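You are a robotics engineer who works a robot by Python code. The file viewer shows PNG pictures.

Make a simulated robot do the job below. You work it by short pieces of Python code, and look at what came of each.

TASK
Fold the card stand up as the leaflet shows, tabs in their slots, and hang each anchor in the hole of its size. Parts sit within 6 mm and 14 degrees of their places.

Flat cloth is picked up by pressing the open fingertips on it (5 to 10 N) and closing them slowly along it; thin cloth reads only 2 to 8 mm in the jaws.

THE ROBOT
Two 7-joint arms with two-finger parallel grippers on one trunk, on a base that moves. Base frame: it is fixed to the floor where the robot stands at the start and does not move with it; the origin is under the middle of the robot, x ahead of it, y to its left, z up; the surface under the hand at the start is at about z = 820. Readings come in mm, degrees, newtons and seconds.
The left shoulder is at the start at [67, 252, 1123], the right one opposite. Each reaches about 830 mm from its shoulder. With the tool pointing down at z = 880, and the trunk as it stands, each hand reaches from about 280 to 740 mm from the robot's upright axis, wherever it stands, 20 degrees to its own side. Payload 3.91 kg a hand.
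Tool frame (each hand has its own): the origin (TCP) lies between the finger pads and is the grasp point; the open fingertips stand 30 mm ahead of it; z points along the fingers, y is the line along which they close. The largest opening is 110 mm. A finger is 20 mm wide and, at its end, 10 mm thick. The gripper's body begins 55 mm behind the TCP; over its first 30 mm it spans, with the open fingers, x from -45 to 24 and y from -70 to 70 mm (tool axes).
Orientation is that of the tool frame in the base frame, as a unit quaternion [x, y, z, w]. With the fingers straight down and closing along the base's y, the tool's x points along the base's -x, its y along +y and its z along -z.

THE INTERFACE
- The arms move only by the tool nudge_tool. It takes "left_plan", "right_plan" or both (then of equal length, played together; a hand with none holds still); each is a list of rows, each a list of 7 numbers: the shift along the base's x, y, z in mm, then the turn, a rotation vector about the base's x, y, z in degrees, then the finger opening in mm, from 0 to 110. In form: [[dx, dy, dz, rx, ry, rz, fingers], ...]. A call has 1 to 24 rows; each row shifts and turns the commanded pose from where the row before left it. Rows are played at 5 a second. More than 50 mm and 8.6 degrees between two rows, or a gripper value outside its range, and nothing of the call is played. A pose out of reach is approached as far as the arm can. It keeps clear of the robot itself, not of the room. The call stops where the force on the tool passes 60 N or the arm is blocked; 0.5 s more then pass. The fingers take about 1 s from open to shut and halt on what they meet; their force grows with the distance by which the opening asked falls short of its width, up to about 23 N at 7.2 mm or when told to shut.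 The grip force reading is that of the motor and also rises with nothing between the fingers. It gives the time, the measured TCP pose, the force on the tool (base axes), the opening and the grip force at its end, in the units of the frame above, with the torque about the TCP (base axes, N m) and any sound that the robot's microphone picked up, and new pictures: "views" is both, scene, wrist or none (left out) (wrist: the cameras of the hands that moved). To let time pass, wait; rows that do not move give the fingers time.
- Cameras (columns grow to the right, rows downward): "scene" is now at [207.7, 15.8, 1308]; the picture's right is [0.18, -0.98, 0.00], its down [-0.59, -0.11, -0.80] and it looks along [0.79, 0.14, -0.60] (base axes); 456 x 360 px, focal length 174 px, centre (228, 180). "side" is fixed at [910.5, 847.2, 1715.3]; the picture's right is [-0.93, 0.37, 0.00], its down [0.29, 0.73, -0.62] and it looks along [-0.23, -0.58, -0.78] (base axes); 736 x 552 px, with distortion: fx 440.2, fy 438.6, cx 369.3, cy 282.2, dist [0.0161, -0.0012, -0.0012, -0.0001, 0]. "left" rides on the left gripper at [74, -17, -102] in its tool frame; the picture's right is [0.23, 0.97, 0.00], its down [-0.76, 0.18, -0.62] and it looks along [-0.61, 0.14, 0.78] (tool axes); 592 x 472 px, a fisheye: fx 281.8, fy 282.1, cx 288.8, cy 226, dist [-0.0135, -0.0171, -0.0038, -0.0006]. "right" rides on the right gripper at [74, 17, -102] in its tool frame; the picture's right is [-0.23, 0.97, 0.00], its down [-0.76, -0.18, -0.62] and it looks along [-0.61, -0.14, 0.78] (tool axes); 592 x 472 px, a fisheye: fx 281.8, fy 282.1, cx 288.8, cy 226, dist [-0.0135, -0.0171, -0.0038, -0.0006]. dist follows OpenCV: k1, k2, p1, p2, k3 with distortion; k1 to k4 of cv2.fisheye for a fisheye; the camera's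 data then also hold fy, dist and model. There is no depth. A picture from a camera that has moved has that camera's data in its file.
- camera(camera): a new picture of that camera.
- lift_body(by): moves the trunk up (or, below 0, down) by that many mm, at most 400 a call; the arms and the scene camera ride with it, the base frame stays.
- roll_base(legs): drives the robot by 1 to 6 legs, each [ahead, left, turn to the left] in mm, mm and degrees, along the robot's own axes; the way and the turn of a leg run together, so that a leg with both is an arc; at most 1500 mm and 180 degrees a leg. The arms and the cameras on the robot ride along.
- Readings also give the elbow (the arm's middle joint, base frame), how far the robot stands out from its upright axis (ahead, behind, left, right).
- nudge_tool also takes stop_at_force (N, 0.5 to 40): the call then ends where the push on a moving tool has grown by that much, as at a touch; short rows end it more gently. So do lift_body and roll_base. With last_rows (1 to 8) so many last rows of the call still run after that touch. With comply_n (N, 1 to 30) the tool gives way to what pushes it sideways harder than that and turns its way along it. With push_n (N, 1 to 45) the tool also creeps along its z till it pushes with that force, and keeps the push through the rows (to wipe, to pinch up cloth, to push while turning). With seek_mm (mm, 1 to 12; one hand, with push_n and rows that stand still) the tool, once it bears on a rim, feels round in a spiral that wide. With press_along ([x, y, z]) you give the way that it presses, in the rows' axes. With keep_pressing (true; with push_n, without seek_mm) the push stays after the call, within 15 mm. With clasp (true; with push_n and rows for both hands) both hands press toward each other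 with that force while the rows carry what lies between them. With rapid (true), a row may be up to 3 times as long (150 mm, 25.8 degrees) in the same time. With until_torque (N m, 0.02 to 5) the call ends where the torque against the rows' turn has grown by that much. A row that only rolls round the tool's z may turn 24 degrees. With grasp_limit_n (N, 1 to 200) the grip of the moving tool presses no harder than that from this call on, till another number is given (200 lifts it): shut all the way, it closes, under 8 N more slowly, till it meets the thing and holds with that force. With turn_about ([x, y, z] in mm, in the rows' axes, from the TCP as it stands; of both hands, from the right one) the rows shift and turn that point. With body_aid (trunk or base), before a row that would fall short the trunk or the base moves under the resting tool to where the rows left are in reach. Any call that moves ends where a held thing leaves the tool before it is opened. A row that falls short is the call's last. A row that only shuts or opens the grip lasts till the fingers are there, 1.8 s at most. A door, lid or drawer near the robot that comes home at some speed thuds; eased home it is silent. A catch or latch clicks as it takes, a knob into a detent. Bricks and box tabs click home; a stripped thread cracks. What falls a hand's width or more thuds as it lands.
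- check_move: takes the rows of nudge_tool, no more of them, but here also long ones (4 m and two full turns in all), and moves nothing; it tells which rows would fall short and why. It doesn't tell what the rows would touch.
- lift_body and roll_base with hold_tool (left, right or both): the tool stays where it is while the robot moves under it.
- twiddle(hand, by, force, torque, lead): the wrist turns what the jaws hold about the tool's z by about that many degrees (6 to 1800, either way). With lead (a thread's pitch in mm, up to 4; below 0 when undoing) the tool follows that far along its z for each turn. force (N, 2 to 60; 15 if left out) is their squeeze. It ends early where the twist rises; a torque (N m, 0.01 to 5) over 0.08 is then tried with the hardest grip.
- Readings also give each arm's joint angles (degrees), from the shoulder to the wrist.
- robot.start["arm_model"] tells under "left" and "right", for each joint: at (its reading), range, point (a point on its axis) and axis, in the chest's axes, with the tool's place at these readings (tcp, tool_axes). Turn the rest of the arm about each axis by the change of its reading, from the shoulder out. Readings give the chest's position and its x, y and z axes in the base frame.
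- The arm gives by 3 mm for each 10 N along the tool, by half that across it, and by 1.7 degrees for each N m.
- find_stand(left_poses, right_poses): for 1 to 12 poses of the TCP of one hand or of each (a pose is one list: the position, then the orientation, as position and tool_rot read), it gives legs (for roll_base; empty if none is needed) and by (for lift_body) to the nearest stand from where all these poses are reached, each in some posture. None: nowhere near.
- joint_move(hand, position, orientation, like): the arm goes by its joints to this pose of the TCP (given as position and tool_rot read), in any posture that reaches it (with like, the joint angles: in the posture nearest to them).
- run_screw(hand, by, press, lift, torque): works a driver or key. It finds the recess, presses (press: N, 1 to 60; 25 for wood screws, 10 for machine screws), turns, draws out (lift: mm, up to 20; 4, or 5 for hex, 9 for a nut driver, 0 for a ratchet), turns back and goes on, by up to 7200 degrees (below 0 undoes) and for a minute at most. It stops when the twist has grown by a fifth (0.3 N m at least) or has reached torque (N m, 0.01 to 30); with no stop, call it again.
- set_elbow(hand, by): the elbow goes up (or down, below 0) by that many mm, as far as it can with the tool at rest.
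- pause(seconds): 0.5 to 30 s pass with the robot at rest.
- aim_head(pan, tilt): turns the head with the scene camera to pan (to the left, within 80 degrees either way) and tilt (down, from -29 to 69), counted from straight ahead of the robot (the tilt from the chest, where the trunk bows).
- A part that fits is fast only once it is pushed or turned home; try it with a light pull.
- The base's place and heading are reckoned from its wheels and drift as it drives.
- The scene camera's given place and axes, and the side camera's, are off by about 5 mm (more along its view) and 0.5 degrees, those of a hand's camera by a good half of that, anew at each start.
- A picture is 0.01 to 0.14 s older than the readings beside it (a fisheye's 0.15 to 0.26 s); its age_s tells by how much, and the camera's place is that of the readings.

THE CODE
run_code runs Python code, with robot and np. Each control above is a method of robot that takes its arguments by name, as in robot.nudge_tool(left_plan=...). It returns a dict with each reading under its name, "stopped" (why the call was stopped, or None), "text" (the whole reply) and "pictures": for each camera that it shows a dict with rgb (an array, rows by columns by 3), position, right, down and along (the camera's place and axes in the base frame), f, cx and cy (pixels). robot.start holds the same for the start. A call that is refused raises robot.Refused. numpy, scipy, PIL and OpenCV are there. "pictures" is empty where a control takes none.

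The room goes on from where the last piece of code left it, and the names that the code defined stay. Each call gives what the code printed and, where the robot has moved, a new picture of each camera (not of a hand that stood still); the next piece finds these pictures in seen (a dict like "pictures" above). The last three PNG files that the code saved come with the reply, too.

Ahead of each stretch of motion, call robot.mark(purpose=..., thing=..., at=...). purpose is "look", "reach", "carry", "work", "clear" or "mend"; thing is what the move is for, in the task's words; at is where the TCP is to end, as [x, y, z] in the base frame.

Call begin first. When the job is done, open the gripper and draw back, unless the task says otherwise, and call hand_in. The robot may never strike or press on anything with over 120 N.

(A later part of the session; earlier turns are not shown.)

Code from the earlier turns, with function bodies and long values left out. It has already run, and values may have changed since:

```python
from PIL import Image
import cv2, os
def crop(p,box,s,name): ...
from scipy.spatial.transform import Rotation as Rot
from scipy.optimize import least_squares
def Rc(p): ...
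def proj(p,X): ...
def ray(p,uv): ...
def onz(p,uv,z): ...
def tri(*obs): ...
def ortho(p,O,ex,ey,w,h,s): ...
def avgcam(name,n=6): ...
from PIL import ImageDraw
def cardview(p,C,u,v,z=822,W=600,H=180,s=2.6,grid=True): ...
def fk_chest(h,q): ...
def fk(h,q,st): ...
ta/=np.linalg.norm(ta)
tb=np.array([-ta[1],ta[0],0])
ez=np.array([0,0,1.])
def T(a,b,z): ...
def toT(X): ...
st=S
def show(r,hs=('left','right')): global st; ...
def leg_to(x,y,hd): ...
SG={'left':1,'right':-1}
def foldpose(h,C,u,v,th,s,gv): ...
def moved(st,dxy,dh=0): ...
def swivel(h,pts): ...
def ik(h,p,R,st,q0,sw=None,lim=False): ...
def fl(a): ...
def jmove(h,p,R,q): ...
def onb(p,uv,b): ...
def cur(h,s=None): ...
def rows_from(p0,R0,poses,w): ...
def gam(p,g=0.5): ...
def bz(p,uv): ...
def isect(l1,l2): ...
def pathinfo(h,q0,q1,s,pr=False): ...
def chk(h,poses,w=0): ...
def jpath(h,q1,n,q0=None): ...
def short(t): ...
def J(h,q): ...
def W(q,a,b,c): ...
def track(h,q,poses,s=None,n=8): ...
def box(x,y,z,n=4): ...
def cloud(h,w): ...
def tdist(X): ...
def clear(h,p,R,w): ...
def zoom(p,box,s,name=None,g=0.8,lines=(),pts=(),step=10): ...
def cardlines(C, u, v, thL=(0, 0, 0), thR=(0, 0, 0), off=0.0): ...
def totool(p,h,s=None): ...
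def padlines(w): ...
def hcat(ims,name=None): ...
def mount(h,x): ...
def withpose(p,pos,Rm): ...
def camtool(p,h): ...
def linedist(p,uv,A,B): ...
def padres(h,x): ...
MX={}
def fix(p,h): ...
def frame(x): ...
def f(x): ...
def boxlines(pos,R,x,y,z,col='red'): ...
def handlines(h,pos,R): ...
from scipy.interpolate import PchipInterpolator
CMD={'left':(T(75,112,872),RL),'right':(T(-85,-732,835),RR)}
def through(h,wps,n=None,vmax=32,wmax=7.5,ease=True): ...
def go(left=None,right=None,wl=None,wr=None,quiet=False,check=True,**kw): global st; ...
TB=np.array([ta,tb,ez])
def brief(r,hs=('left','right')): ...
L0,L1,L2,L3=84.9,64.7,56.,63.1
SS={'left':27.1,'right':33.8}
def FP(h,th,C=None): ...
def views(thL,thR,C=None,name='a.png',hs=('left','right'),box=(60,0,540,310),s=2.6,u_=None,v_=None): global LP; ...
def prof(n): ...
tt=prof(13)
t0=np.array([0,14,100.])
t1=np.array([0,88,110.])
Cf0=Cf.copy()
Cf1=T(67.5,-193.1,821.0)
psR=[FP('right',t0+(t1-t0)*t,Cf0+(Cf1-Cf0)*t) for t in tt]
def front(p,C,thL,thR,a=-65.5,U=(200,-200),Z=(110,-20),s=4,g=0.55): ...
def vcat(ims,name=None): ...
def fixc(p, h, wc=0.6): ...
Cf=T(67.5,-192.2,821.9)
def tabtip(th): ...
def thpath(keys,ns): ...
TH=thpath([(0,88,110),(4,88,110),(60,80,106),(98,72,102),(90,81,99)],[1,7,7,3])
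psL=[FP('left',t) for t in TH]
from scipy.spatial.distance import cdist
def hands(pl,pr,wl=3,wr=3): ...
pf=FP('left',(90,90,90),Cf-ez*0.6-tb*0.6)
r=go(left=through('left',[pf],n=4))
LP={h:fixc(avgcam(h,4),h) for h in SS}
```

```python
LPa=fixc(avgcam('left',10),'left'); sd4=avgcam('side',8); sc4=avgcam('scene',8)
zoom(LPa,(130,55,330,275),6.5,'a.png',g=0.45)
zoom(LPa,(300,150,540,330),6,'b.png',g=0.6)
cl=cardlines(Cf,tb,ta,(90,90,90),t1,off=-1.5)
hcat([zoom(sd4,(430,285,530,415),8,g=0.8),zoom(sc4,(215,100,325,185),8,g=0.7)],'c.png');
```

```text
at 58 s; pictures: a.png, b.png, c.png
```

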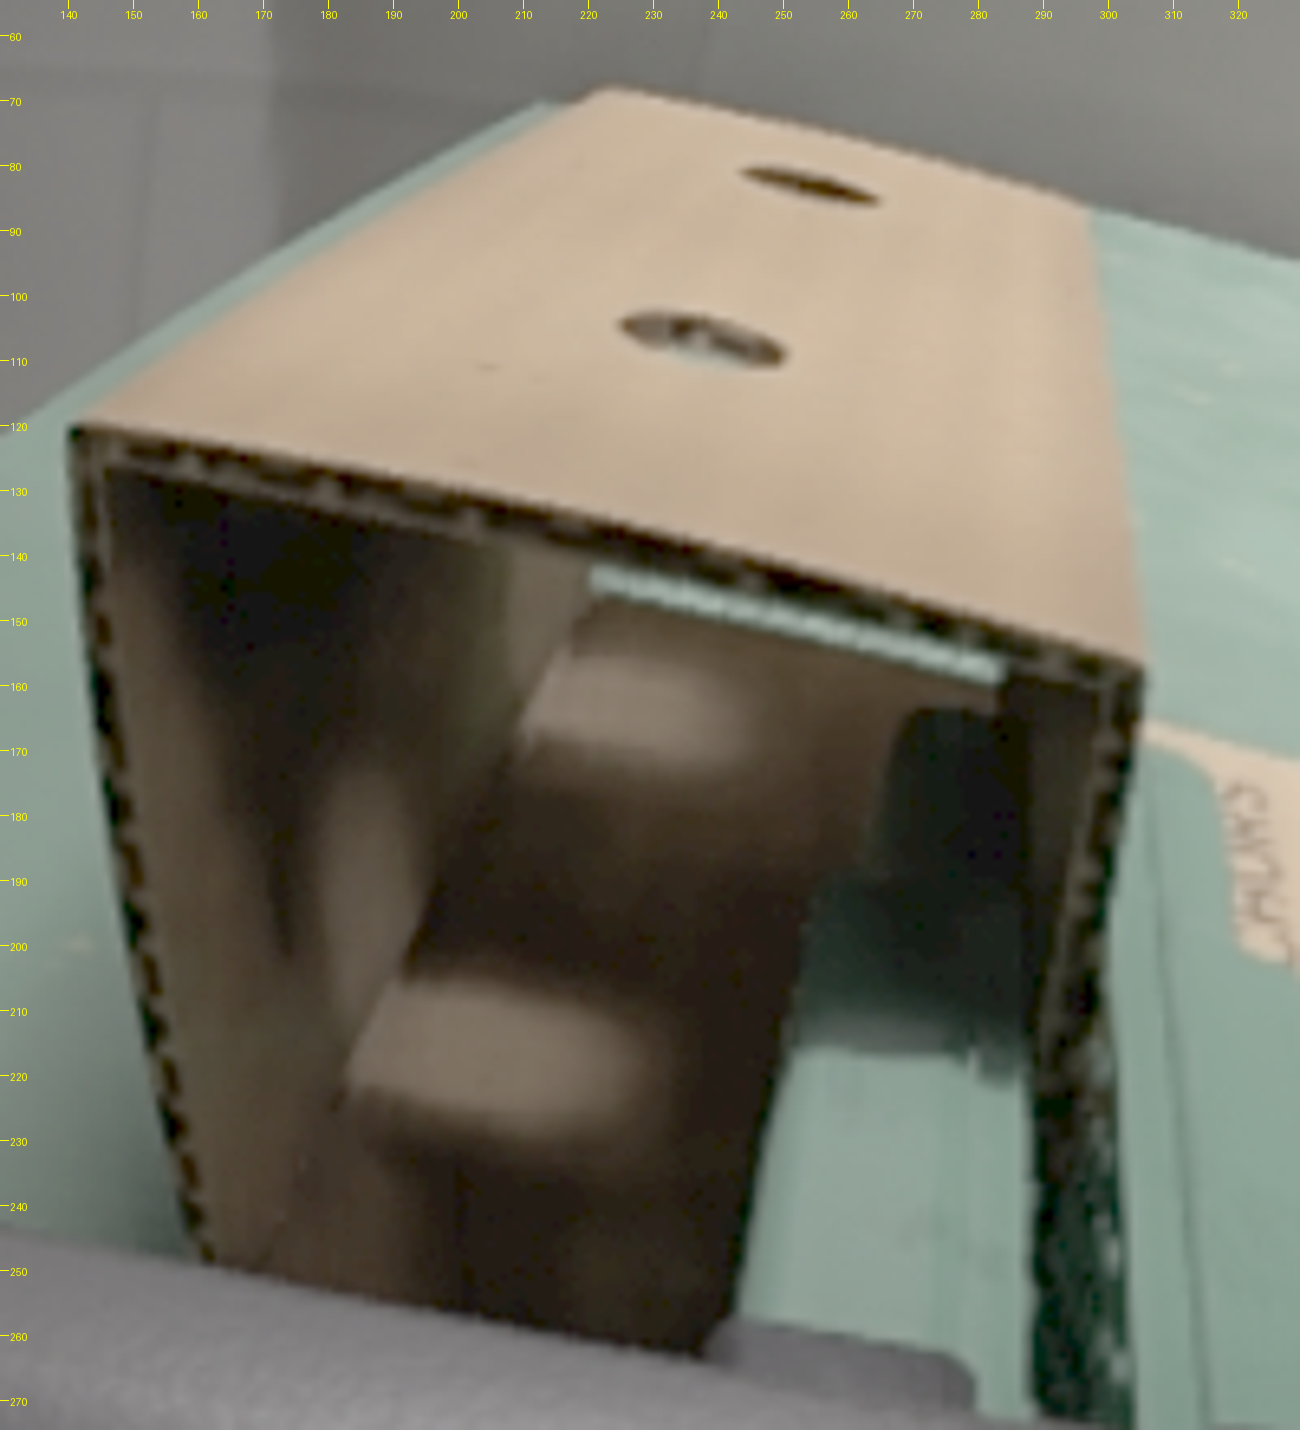

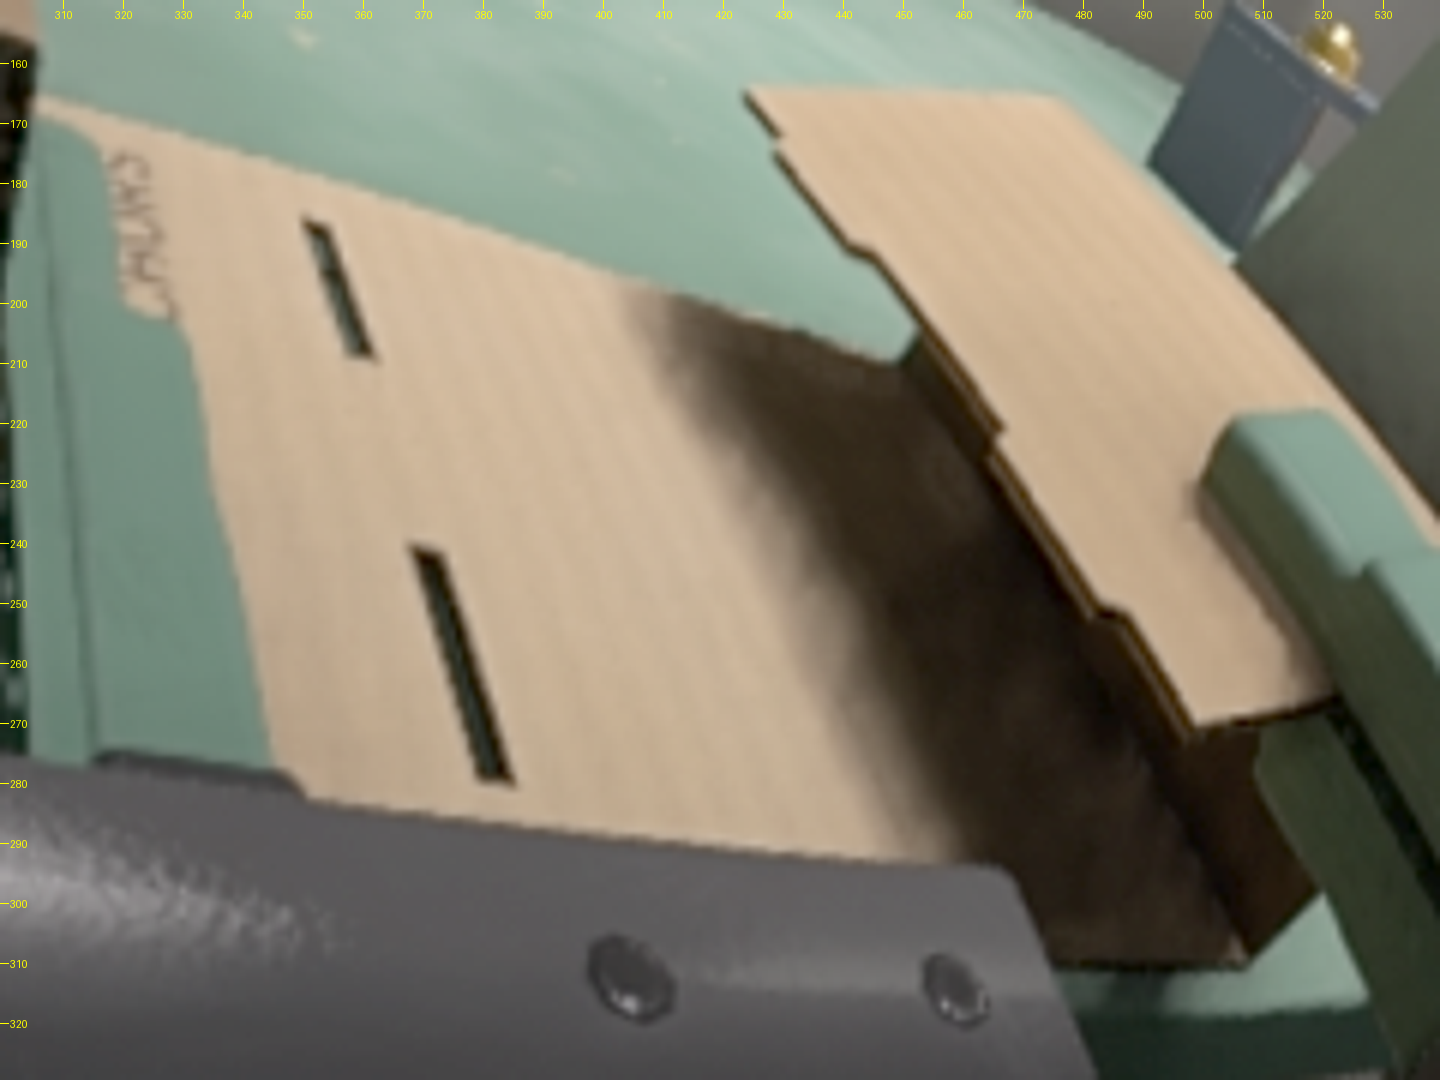

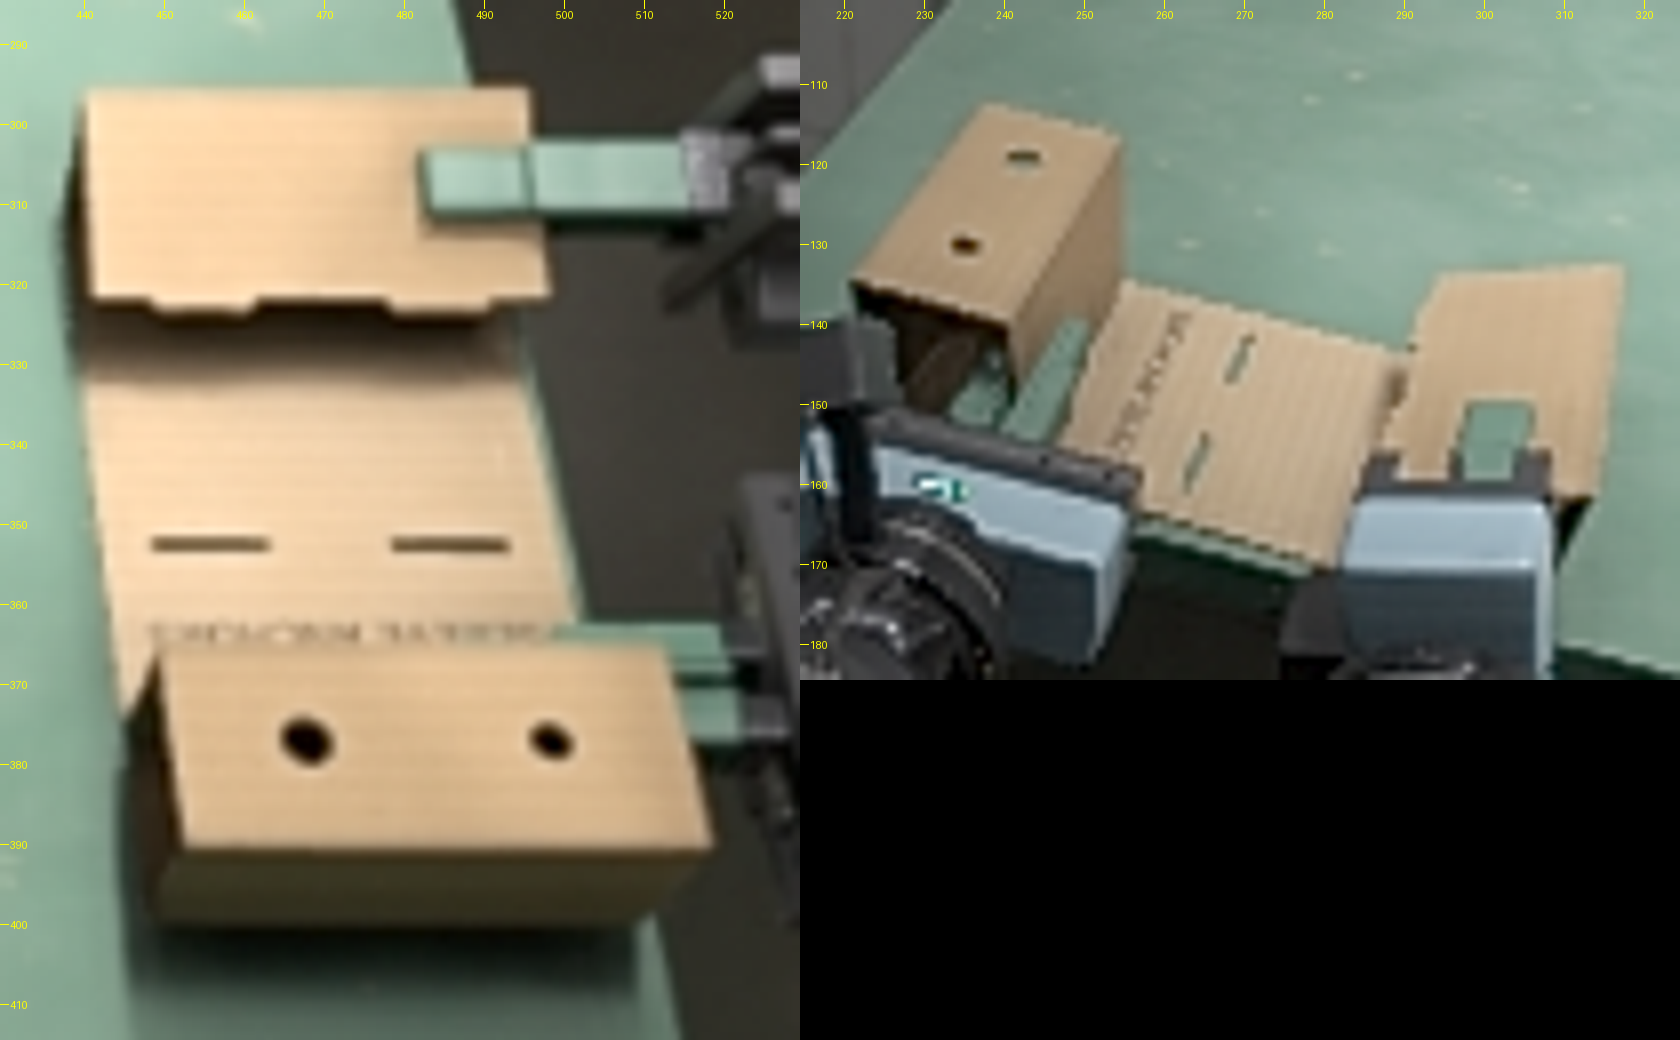

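```python
def chain(th,sg,h=1.5,t=3.):
    # 2D profile in card frame (z=0: underside of base). returns outer and inner corner points. h: hinge height over underside
    an=np.radians(np.r_[0,np.cumsum(th)]); d=np.stack([np.cos(an),np.sin(an)],1); n=np.stack([-np.sin(an),np.cos(an)],1)
    H=np.vstack([[0,h],[0,h]+np.cumsum(d*np.array([L0,L1,L2,L3])[:,None],0)])
    def corner(i,o): return H[i]+o*(n[i-1]+n[i])/(1+n[i-1]@n[i]) if i<4 else H[4]+o*n[3]
    f=lambda P:np.array([sg*P[0],P[1]])
    return {**{'o%d'%i:f(corner(i,-h)) for i in (1,2,3,4)},**{'i%d'%i:f(corner(i,t-h)) for i in (1,2,3,4)},'hole':f((H[2]+H[3])/2-h*n[2])}
def poseX(x):
    R=TB.T@Rot.from_rotvec(x[3:6],degrees=True).as_matrix(); C=T(x[0],x[1],x[2])
    return lambda uz,vv: C+R@np.array([vv,uz[0],uz[1]])
def res(x,p=LPa,hfix=None):
    X=poseX(x); c=chain(x[6:9],1,x[9]); Wd=x[10]; sw=x[11]; e=[]
    P=lambda uz,vv,uv: list(proj(p,X(uz,vv))-uv)
    e+=P(c['o2'],-Wd,(140,119.3))+P(c['o3'],-Wd,(305.7,156.3))+P(c['o2'],Wd,(222.5,67.5))+P(c['o3'],Wd,(297,86.3))
    e+=P(c['hole'],-31.2,(237.7,106.7))+P(c['hole'],31.2,(254.3,83.2))+P(c['i2'],-Wd,(145.8,126.5))+P(c['i3'],-Wd,(298,160))+P(c['i1'],Wd,(220.5,146.5))
    e+=[linedist(p,q,X(c['o1'],-Wd),X(c['o2'],-Wd)) for q in [(145.3,180),(152.5,220),(159.5,248)]]
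    e+=[linedist(p,q,X(c['i1'],-Wd),X(c['i1'],Wd)) for q in [(208.5,168),(182,222),(169,248)]]
    e+=[linedist(p,q,X((80,3),Wd),X((-80,3),Wd)) for q in [(284,159.5),(306,165),(350,177.5),(400,194.5)]]
    e+=[linedist(p,(288,215),X(c['i3'],-Wd),X(c['i4'],-Wd)),linedist(p,(283.5,158),X(c['i3'],Wd),X(c['i4'],Wd))]
    for (du,vv),q in {(1,51):(349.7,185.2),(-1,51):(354.3,186.5),(-1,17):(362.7,210),(1,17):(357.7,208.7),(1,-17):(367,239.7),(-1,-17):(373.3,241.5),(-1,-51):(385.5,280.7),(1,-51):(379,279.5)}.items():
        e+=P((-29+du*sw,3),vv,q)
    return np.r_[e,(Wd-65.3)/0.3,0 if hfix is None else (x[9]-hfix)*100]
for hf in (None,0,1.5):
    r_=least_squares(res,[67.5,-193,821,0,0,0,84,98,84,1.5,65.3,2.2],kwargs=dict(hfix=hf)); c=chain(r_.x[6:9],1,r_.x[9])
    print(hf,r_.x,'rms',np.sqrt(np.mean(r_.fun**2)).round(2),'hole',c['hole'],'foot',(c['o4']+c['i4'])/2)
```

```text
None [  68.56 -194.57  820.17    2.65    0.08   -0.33   81.71   98.66   80.79    1.12   65.13    2.21] rms 0.68 hole [66.22 66.08] foot [28.91  2.37]
0 [  66.64 -193.86  821.66    3.39    0.38   -0.05   81.67   97.88   79.9     0.     65.27    2.21] rms 0.93 hole [66.28 64.24] foot [28.2   2.16]
1.5 [  69.22 -194.81  819.66    2.4    -0.02   -0.44   81.73   98.91   81.08    1.5    65.09    2.22] rms 0.71 hole [66.19 66.71] foot [29.12  2.45]
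at 58 s; pictures: none, as the robot has not moved
```

```python
Cf=T(68,-194,821.6)
def down(pitch,yaw=0.,roll=0.):
    f=np.cos(np.radians(yaw))*ta+np.sin(np.radians(yaw))*tb; p_=np.radians(pitch)
    z=np.cos(p_)*f-np.sin(p_)*ez; x=np.sin(p_)*f+np.cos(p_)*ez
    return np.column_stack([x,np.cross(z,x),z])@Rot.from_euler('z',roll,degrees=True).as_matrix()
def cardpts(C,thL,thR,u_=tb,v_=ta):
    out=[]
    for sg,t in ((1,thL),(-1,thR)):
        P=np.zeros(2); an=0
        for i,L in enumerate((L0,L1,L2,L3)):
            if i: an+=np.radians(t[i-1])
            Q=P+L*np.array([sg*np.cos(an),np.sin(an)])
            out+=[C+u_*k[0]+ez*k[1]+v_*w for k in np.linspace(P,Q,14) for w in np.linspace(-65,65,27)]; P=Q
    return np.array(out)
def handboxes(h,w):
    s=-SG[h]
    return dict(f1=((-10,10),(w/2,w/2+10),(0,30)),f1b=((-11,11),(w/2,w/2+15),(-55,0)),f2=((-10,10),(-w/2-10,-w/2),(0,30)),f2b=((-11,11),(-w/2-15,-w/2),(-55,0)),body=((-25,25),(-70,70),(-105,-55)),mot=((-45,-25),(-22,22),(-105,-55)),
                cam=((55,100),tuple(sorted((0,s*36))),(-130,-92)),wr=((-38,38),(-38,38),(-150,-105)),j6=((-50,50),(-50,50),(-235,-145)))
def hdist(h,p,R,w,pts):
    q=(pts-p)@R; o={}
    for k,b in handboxes(h,w).items():
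        b=np.array(b); e=np.maximum(b[:,0]-q,q-b[:,1]); o[k]=(np.linalg.norm(np.maximum(e,0),axis=1)+np.minimum(e.max(1),0)).min()
    k=min(o,key=o.get); return '%s:%d'%(k,round(o[k]))
cp=cardpts(Cf,(81.7,98.8,81),t1)
hold=(T(52,-132,823+30*np.sin(np.radians(75))+10*np.cos(np.radians(75))+2),down(75))
p0=CMD['left'][0]
wps=[(T(-40,-160,853),down(0)),(T(-45,-142,905),down(22)),(T(30,-132,945),down(72)),(T(50,-132,905),down(75)),hold]
ps=[CMD['left']]*2+through('left',wps,n=19)
ws=[26,26,26,26,26,30,45,60,75,90]+[94]*11
for p,w in zip(ps,ws): print(toT(p[0]).round(),w,hdist('left',*p,w,cp),hands(p,CMD['right'],w),min(clear('left',*p,w).values()))
print(robot.check_move(left_plan=rows_from(*CMD['left'],ps,ws))['text'])
print(track('left',st['left_joint angles'],wps)[-1][:2])
```

```text
[  20. -164.  850.] 26 f2b:8 32 20
[  20. -164.  850.] 26 f2b:8 32 20
[   2. -164.  850.] 26 f2:9 29 20
[ -29. -162.  851.] 26 f2:11 28 21
[ -41. -159.  854.] 26 f1:17 28 24
[ -43. -154.  866.] 30 f1:19 25 33
[ -44. -148.  885.] 45 f2:16 30 50
[ -45. -143.  902.] 60 f2:21 35 64
[ -44. -141.  910.] 75 f2:23 43 70
[ -40. -139.  918.] 90 f2:24 54 74
[ -32. -137.  925.] 94 f2:24 64 79
[ -22. -135.  931.] 94 f2:23 69 83
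[ -11. -134.  936.] 94 f2:25 75 87
[   1. -133.  940.] 94 f2:28 81 90
[  14. -132.  943.] 94 f2:30 87 92
[  25. -132.  945.] 94 f2:31 95 93
[  38. -132.  937.] 94 f2:25 98 86
[  50. -132.  908.] 94 f2:15 93 56
[  51. -132.  882.] 94 f2b:15 89 31
[  52. -132.  865.] 94 f1:12 87 13
[  52. -132.  857.] 94 f1:4 85 5
every row is in reach
(array([ 119.82,   29.18,  -73.61,   83.44,   71.23,  -93.41, -129.03]), np.float64(2.7595463781753096e-05))
at 58 s; pictures: scene, side
```

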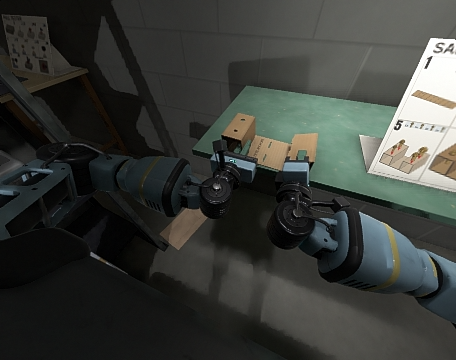

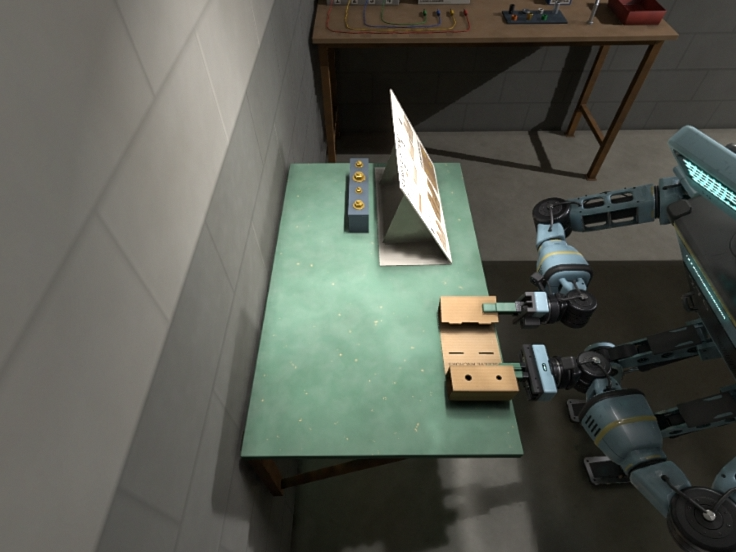

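```python
ps=[CMD['left']]*2+through('left',wps[:2]+[(T(25,-132,945),down(68)),(T(46,-132,932),down(75))],n=15)
ws=[26,26,26,26,26,30,45,60,75,90]+[94]*7
print([hdist('left',*p,w,cp) for p,w in zip(ps,ws)])
robot.mark(purpose='reach',thing='card stand (hold it down by the left box)',at=fl(hold[0]))
r=go(left=ps,wl=ws); brief(r,['right'])
LP={h:fixc(avgcam(h,6),h) for h in SS}
thL=(81.7,98.8,81)
zoom(LP['left'],(100,0,540,310),3.4,'a.png',lines=cardlines(Cf,tb,ta,thL,t1,off=-1.5),step=20,g=0.7)
front(LP['right'],Cf,thL,t1).save('b.png')
```

```text
['f2b:8', 'f2b:8', 'f2:9', 'f2:12', 'f1:17', 'f2:18', 'f2:17', 'f2:22', 'f2:24', 'f2:25', 'f2:25', 'f2:26', 'f2:29', 'f2:31', 'f2:31', 'f2:25', 'f2:21']
t 63.4 stopped: None {"left joints allow a turn about the tool's z of": [40.0, -300.0]}
  left T [  46.4 -131.5  933. ] err [0.4 0.5 1. ] [ 0.2 -0.2 -0.3] F [ 0.2  0.4 -0.6] M [-0.04  0.01 -0.01] w 93.8 0.0 j [ 127.   28.  -72.   82.   76. -100. -130.] el [-201.   86. 1016.]
t 63.4 stopped: None {"left joints allow a turn about the tool's z of": [40.0, -300.0]}
  right T [   6.3 -316.4  868. ] err [-0.2  0.4  0.1] [-0.2  0.1  0. ] F [-0.3 -0.3  3.8] M [-0.04 -0.07 -0.01] w 2.5 22.8 j [100.  18. -86. 109. -24. -90. -22.] el [-210. -622.  861.]
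at 63 s; pictures: scene, left, side, a.png, b.png
```

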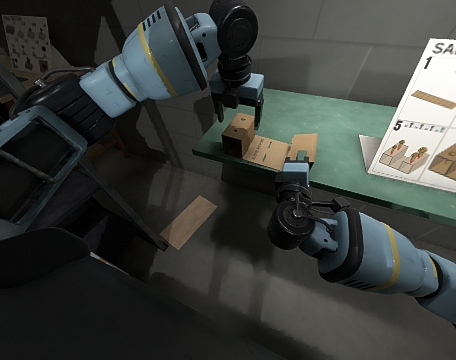

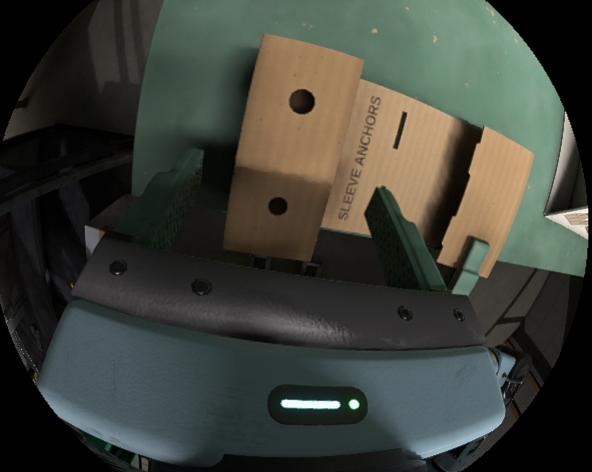

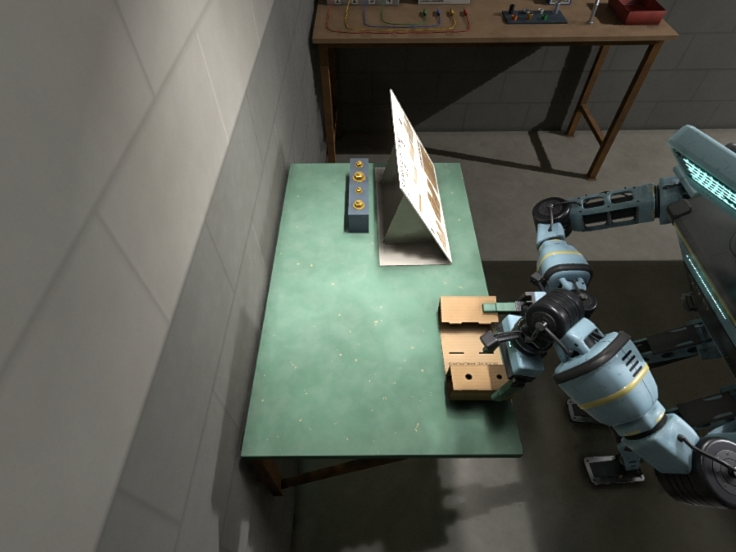

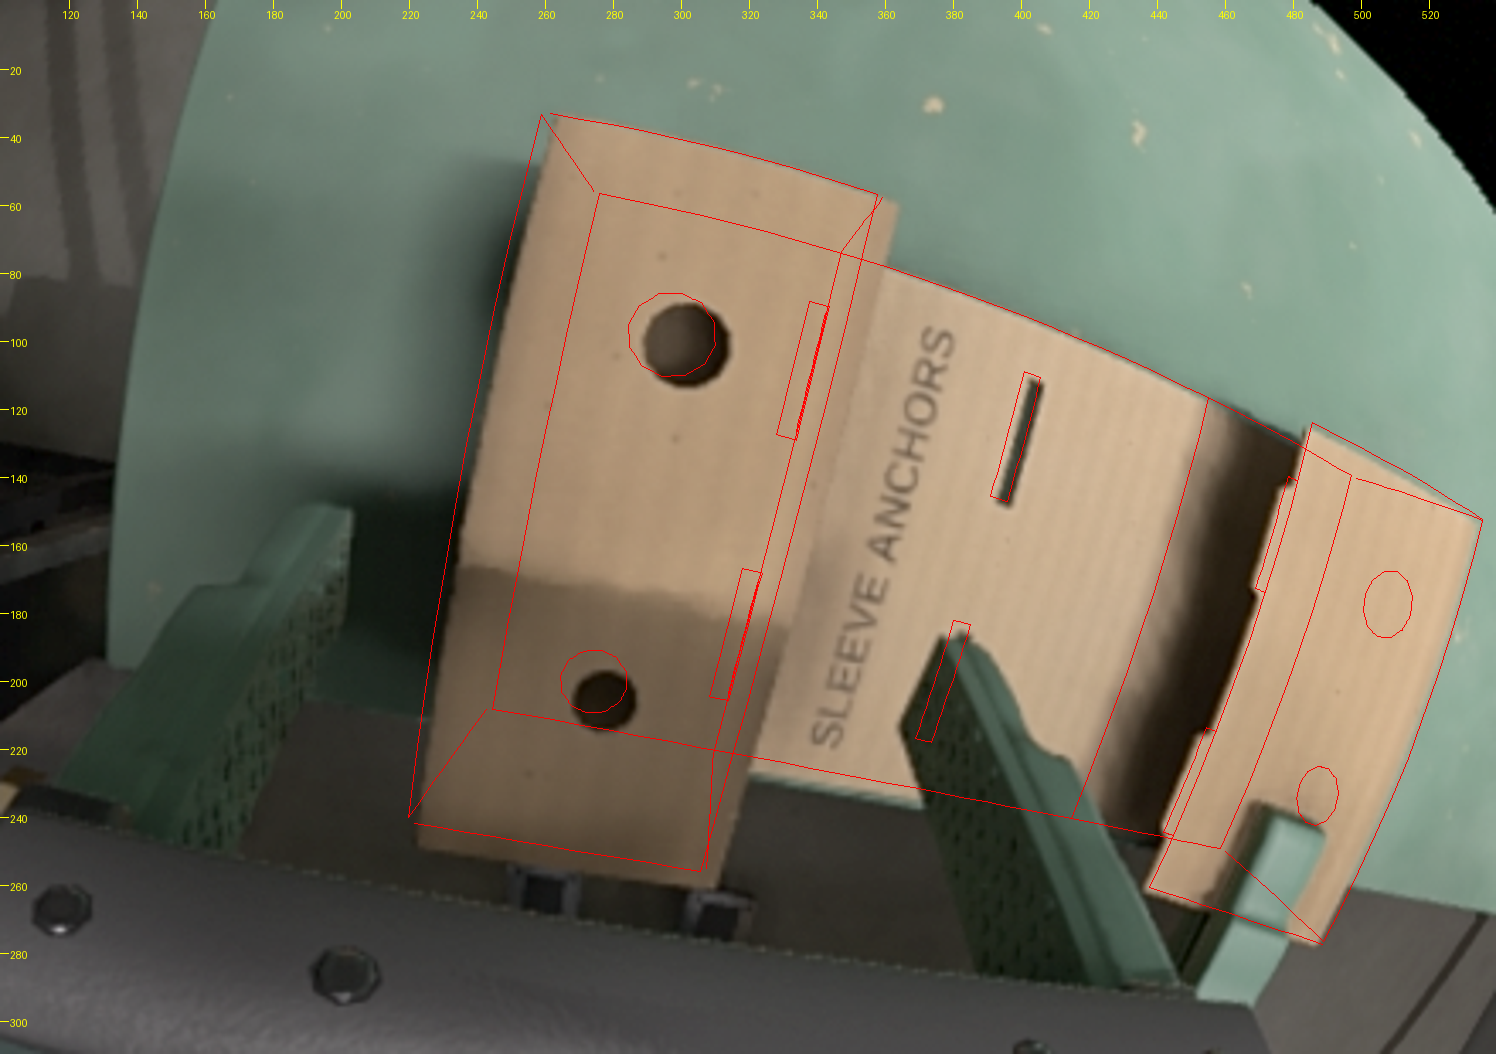

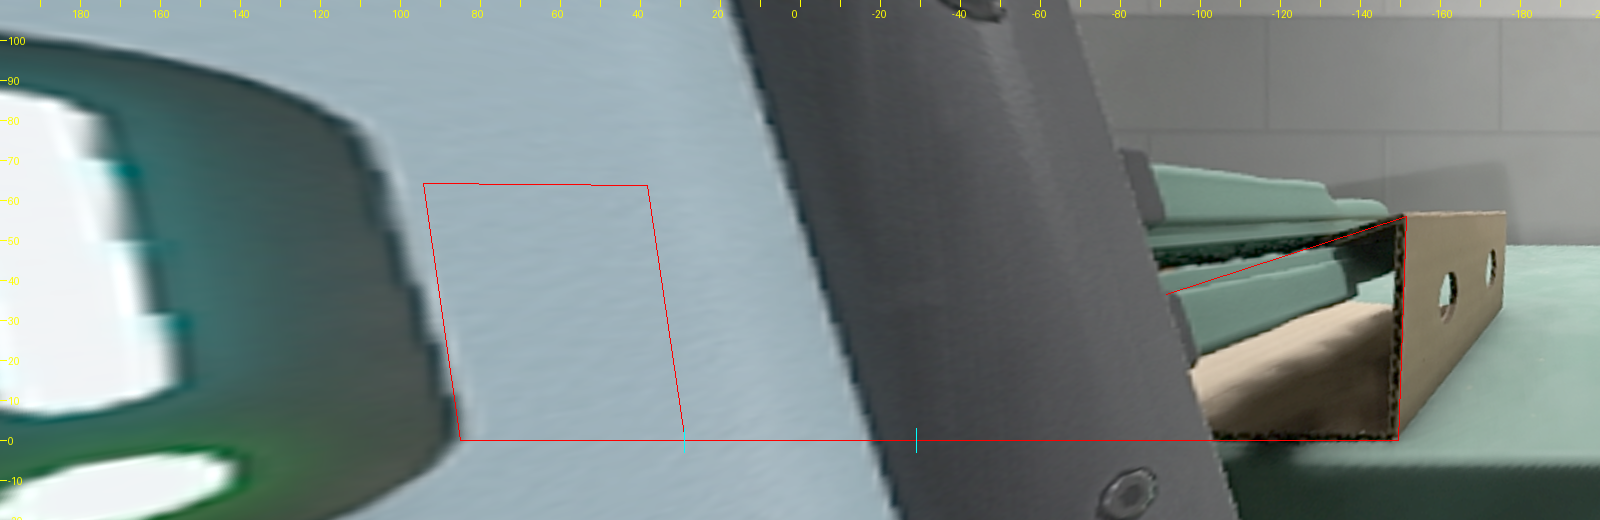

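```python
LPb=LP['left']
def topview(p,C,z,U=(110,-110),V=(80,-80),s=6,g=0.8,u_=tb,v_=ta):
    O=np.r_[C[:2],z]+u_*U[0]+v_*V[0]; q=dict(p); q['rgb']=gam(p,g)
    im=Image.fromarray(ortho(q,O,-u_,-v_,U[0]-U[1],V[0]-V[1],s)); d=ImageDraw.Draw(im)
    for x in range(U[1]//10*10,U[0],10):
        X=(U[0]-x)*s; d.line([X,0,X,8],fill='red'); d.text((X-8,9),str(x),fill='red')
    for y in range(V[1]//10*10,V[0],10):
        Y=(V[0]-y)*s; d.line([0,Y,8,Y],fill='red'); d.text((10,Y-5),str(y),fill='red')
    return im
def blob(p,X,ru,rv,s=6,frac=0.5,ch=0):
    # centre and extent of the dark patch round X on the level plane through X
    im=ortho(p,X+tb*ru+ta*rv,-tb,-ta,2*ru,2*rv,s)[...,ch].astype(float)
    bg=np.median(np.r_[im[0],im[-1],im[:,0],im[:,-1]]); m=im<bg*0.8; fg=np.percentile(im[m],60); m=(im<fg+(bg-fg)*frac).astype(np.uint8)
    n,lab,stt,cen=cv2.connectedComponentsWithStats(m); k=1+np.argmax(stt[1:,4])
    return toT(X+tb*(ru-cen[k][0]/s)+ta*(rv-cen[k][1]/s)).round(1),(stt[k,2:4]/s).round(1)
for X,ru,rv in [(Cf+tb*64+ta*30+ez*65.5,13,13),(Cf+tb*64-ta*34+ez*65.5,12,12),(Cf-tb*30+ta*33+ez*1.5,9,24)]: print(blob(LPb,X,ru,rv))
hcat([topview(LPb,Cf,887,U=(110,0)),topview(LPb,Cf,823,U=(50,-100))],'a.png');
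```

```text
(array([  97.7, -130.7,  887.1]), array([14.7, 15. ]))
(array([  33.8, -130.5,  887.1]), array([11.8, 11.8]))
(array([ 100.5, -223.4,  823.1]), array([ 5.2, 34.2]))
at 63 s; pictures: a.png
```

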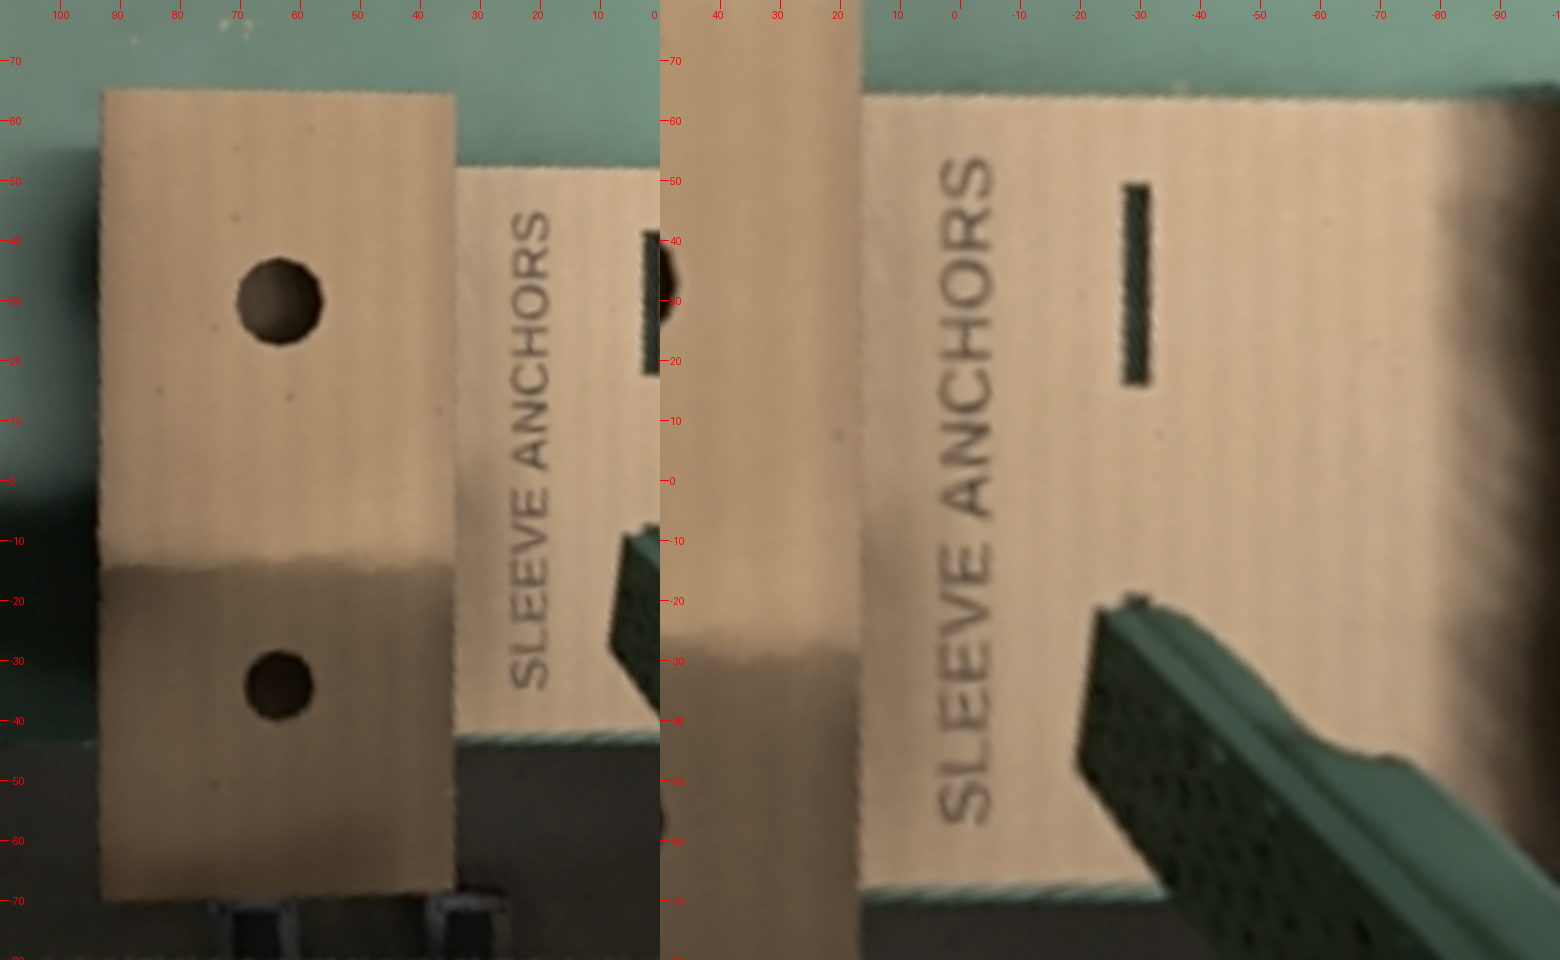

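```python
Cf=T(66.3,-194.2,821.6)
hold=(T(52,-133,857.5),down(75))
ps=through('left',[(T(50,-133,900),down(75)),hold],n=6)
robot.mark(purpose='reach',thing='card stand (hold it down by the left box)',at=fl(hold[0]))
r=go(left=ps+[hold]*3,wl=[94,94,90,86,82,78,0,0,0]); brief(r,['right'])
```

```text
t 65.7 stopped: None {'left_mean force': [-0.89, 0.02, 1.22], 'right_mean force': [0.47, -0.29, 2.87], "left joints allow a turn about the tool's z of": [40.0, -310.0]}
  left T [  52.6 -132.7  857. ] err [ 0.6  0.3 -0.5] [-0.4 -0.1 -0.4] F [-1.6 -0.6  1.9] M [-0.29 -0.06 -0.08] w 58.3 23.0 j [ 120.   29.  -73.   83.   71.  -93. -129.] el [-199.   90.  975.]
t 65.7 stopped: None {'left_mean force': [-0.89, 0.02, 1.22], 'right_mean force': [0.47, -0.29, 2.87], "left joints allow a turn about the tool's z of": [40.0, -310.0]}
  right T [   6.2 -316.5  867.9] err [-0.3  0.3 -0. ] [-0.2  0.  -0.1] F [-0.  -0.4  3.4] M [-0.02 -0.07 -0.08] w 2.5 23.0 j [100.  18. -86. 109. -24. -90. -22.] el [-210. -622.  861.]
at 66 s; pictures: scene, left, side
```

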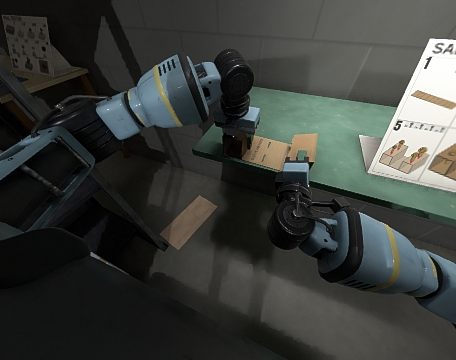

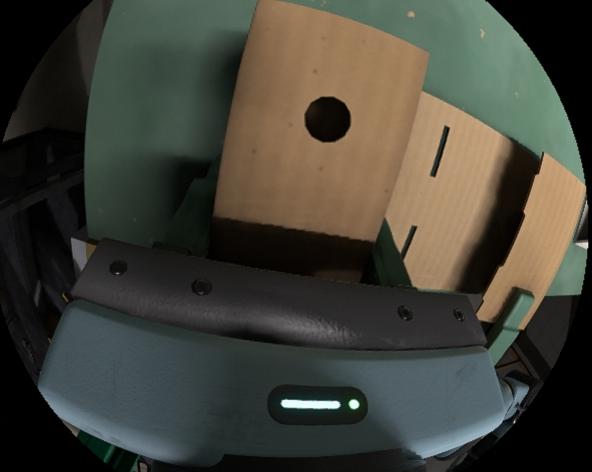

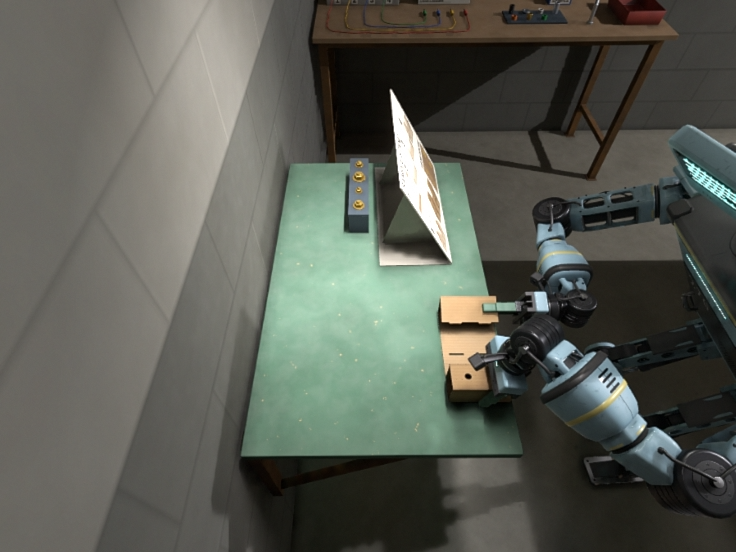

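```python
LPc=fixc(avgcam('left',6),'left'); sd5=avgcam('side',6); sc5=avgcam('scene',6)
for X,ru,rv in [(Cf+tb*62+ta*31+ez*65.5,14,14),(Cf-tb*30+ta*33+ez*1.5,9,24)]: print(blob(LPc,X,ru,rv))
hcat([topview(LPc,Cf,887,U=(110,0)),topview(LPc,Cf,823,U=(50,-100))],'a.png')
hcat([zoom(sd5,(430,285,530,415),8,g=0.8),zoom(sc5,(215,100,325,185),8,g=0.5)],'c.png')
def tri2(p1,X1,p2,X2): 
    X,e=tri((p1,proj(p1,T(*X1))),(p2,proj(p2,T(*X2)))); return toT(X),e
print(toT(LPb['position']),toT(LPc['position']))
```

```text
(array([  96.5, -133.4,  887.1]), array([14.5, 14.7]))
(array([  99.3, -219.7,  823.1]), array([ 4.8, 33.7]))
[  89.98 -115.38 1048.04] [  95.96 -115.99  972.95]
at 66 s; pictures: a.png, c.png
```

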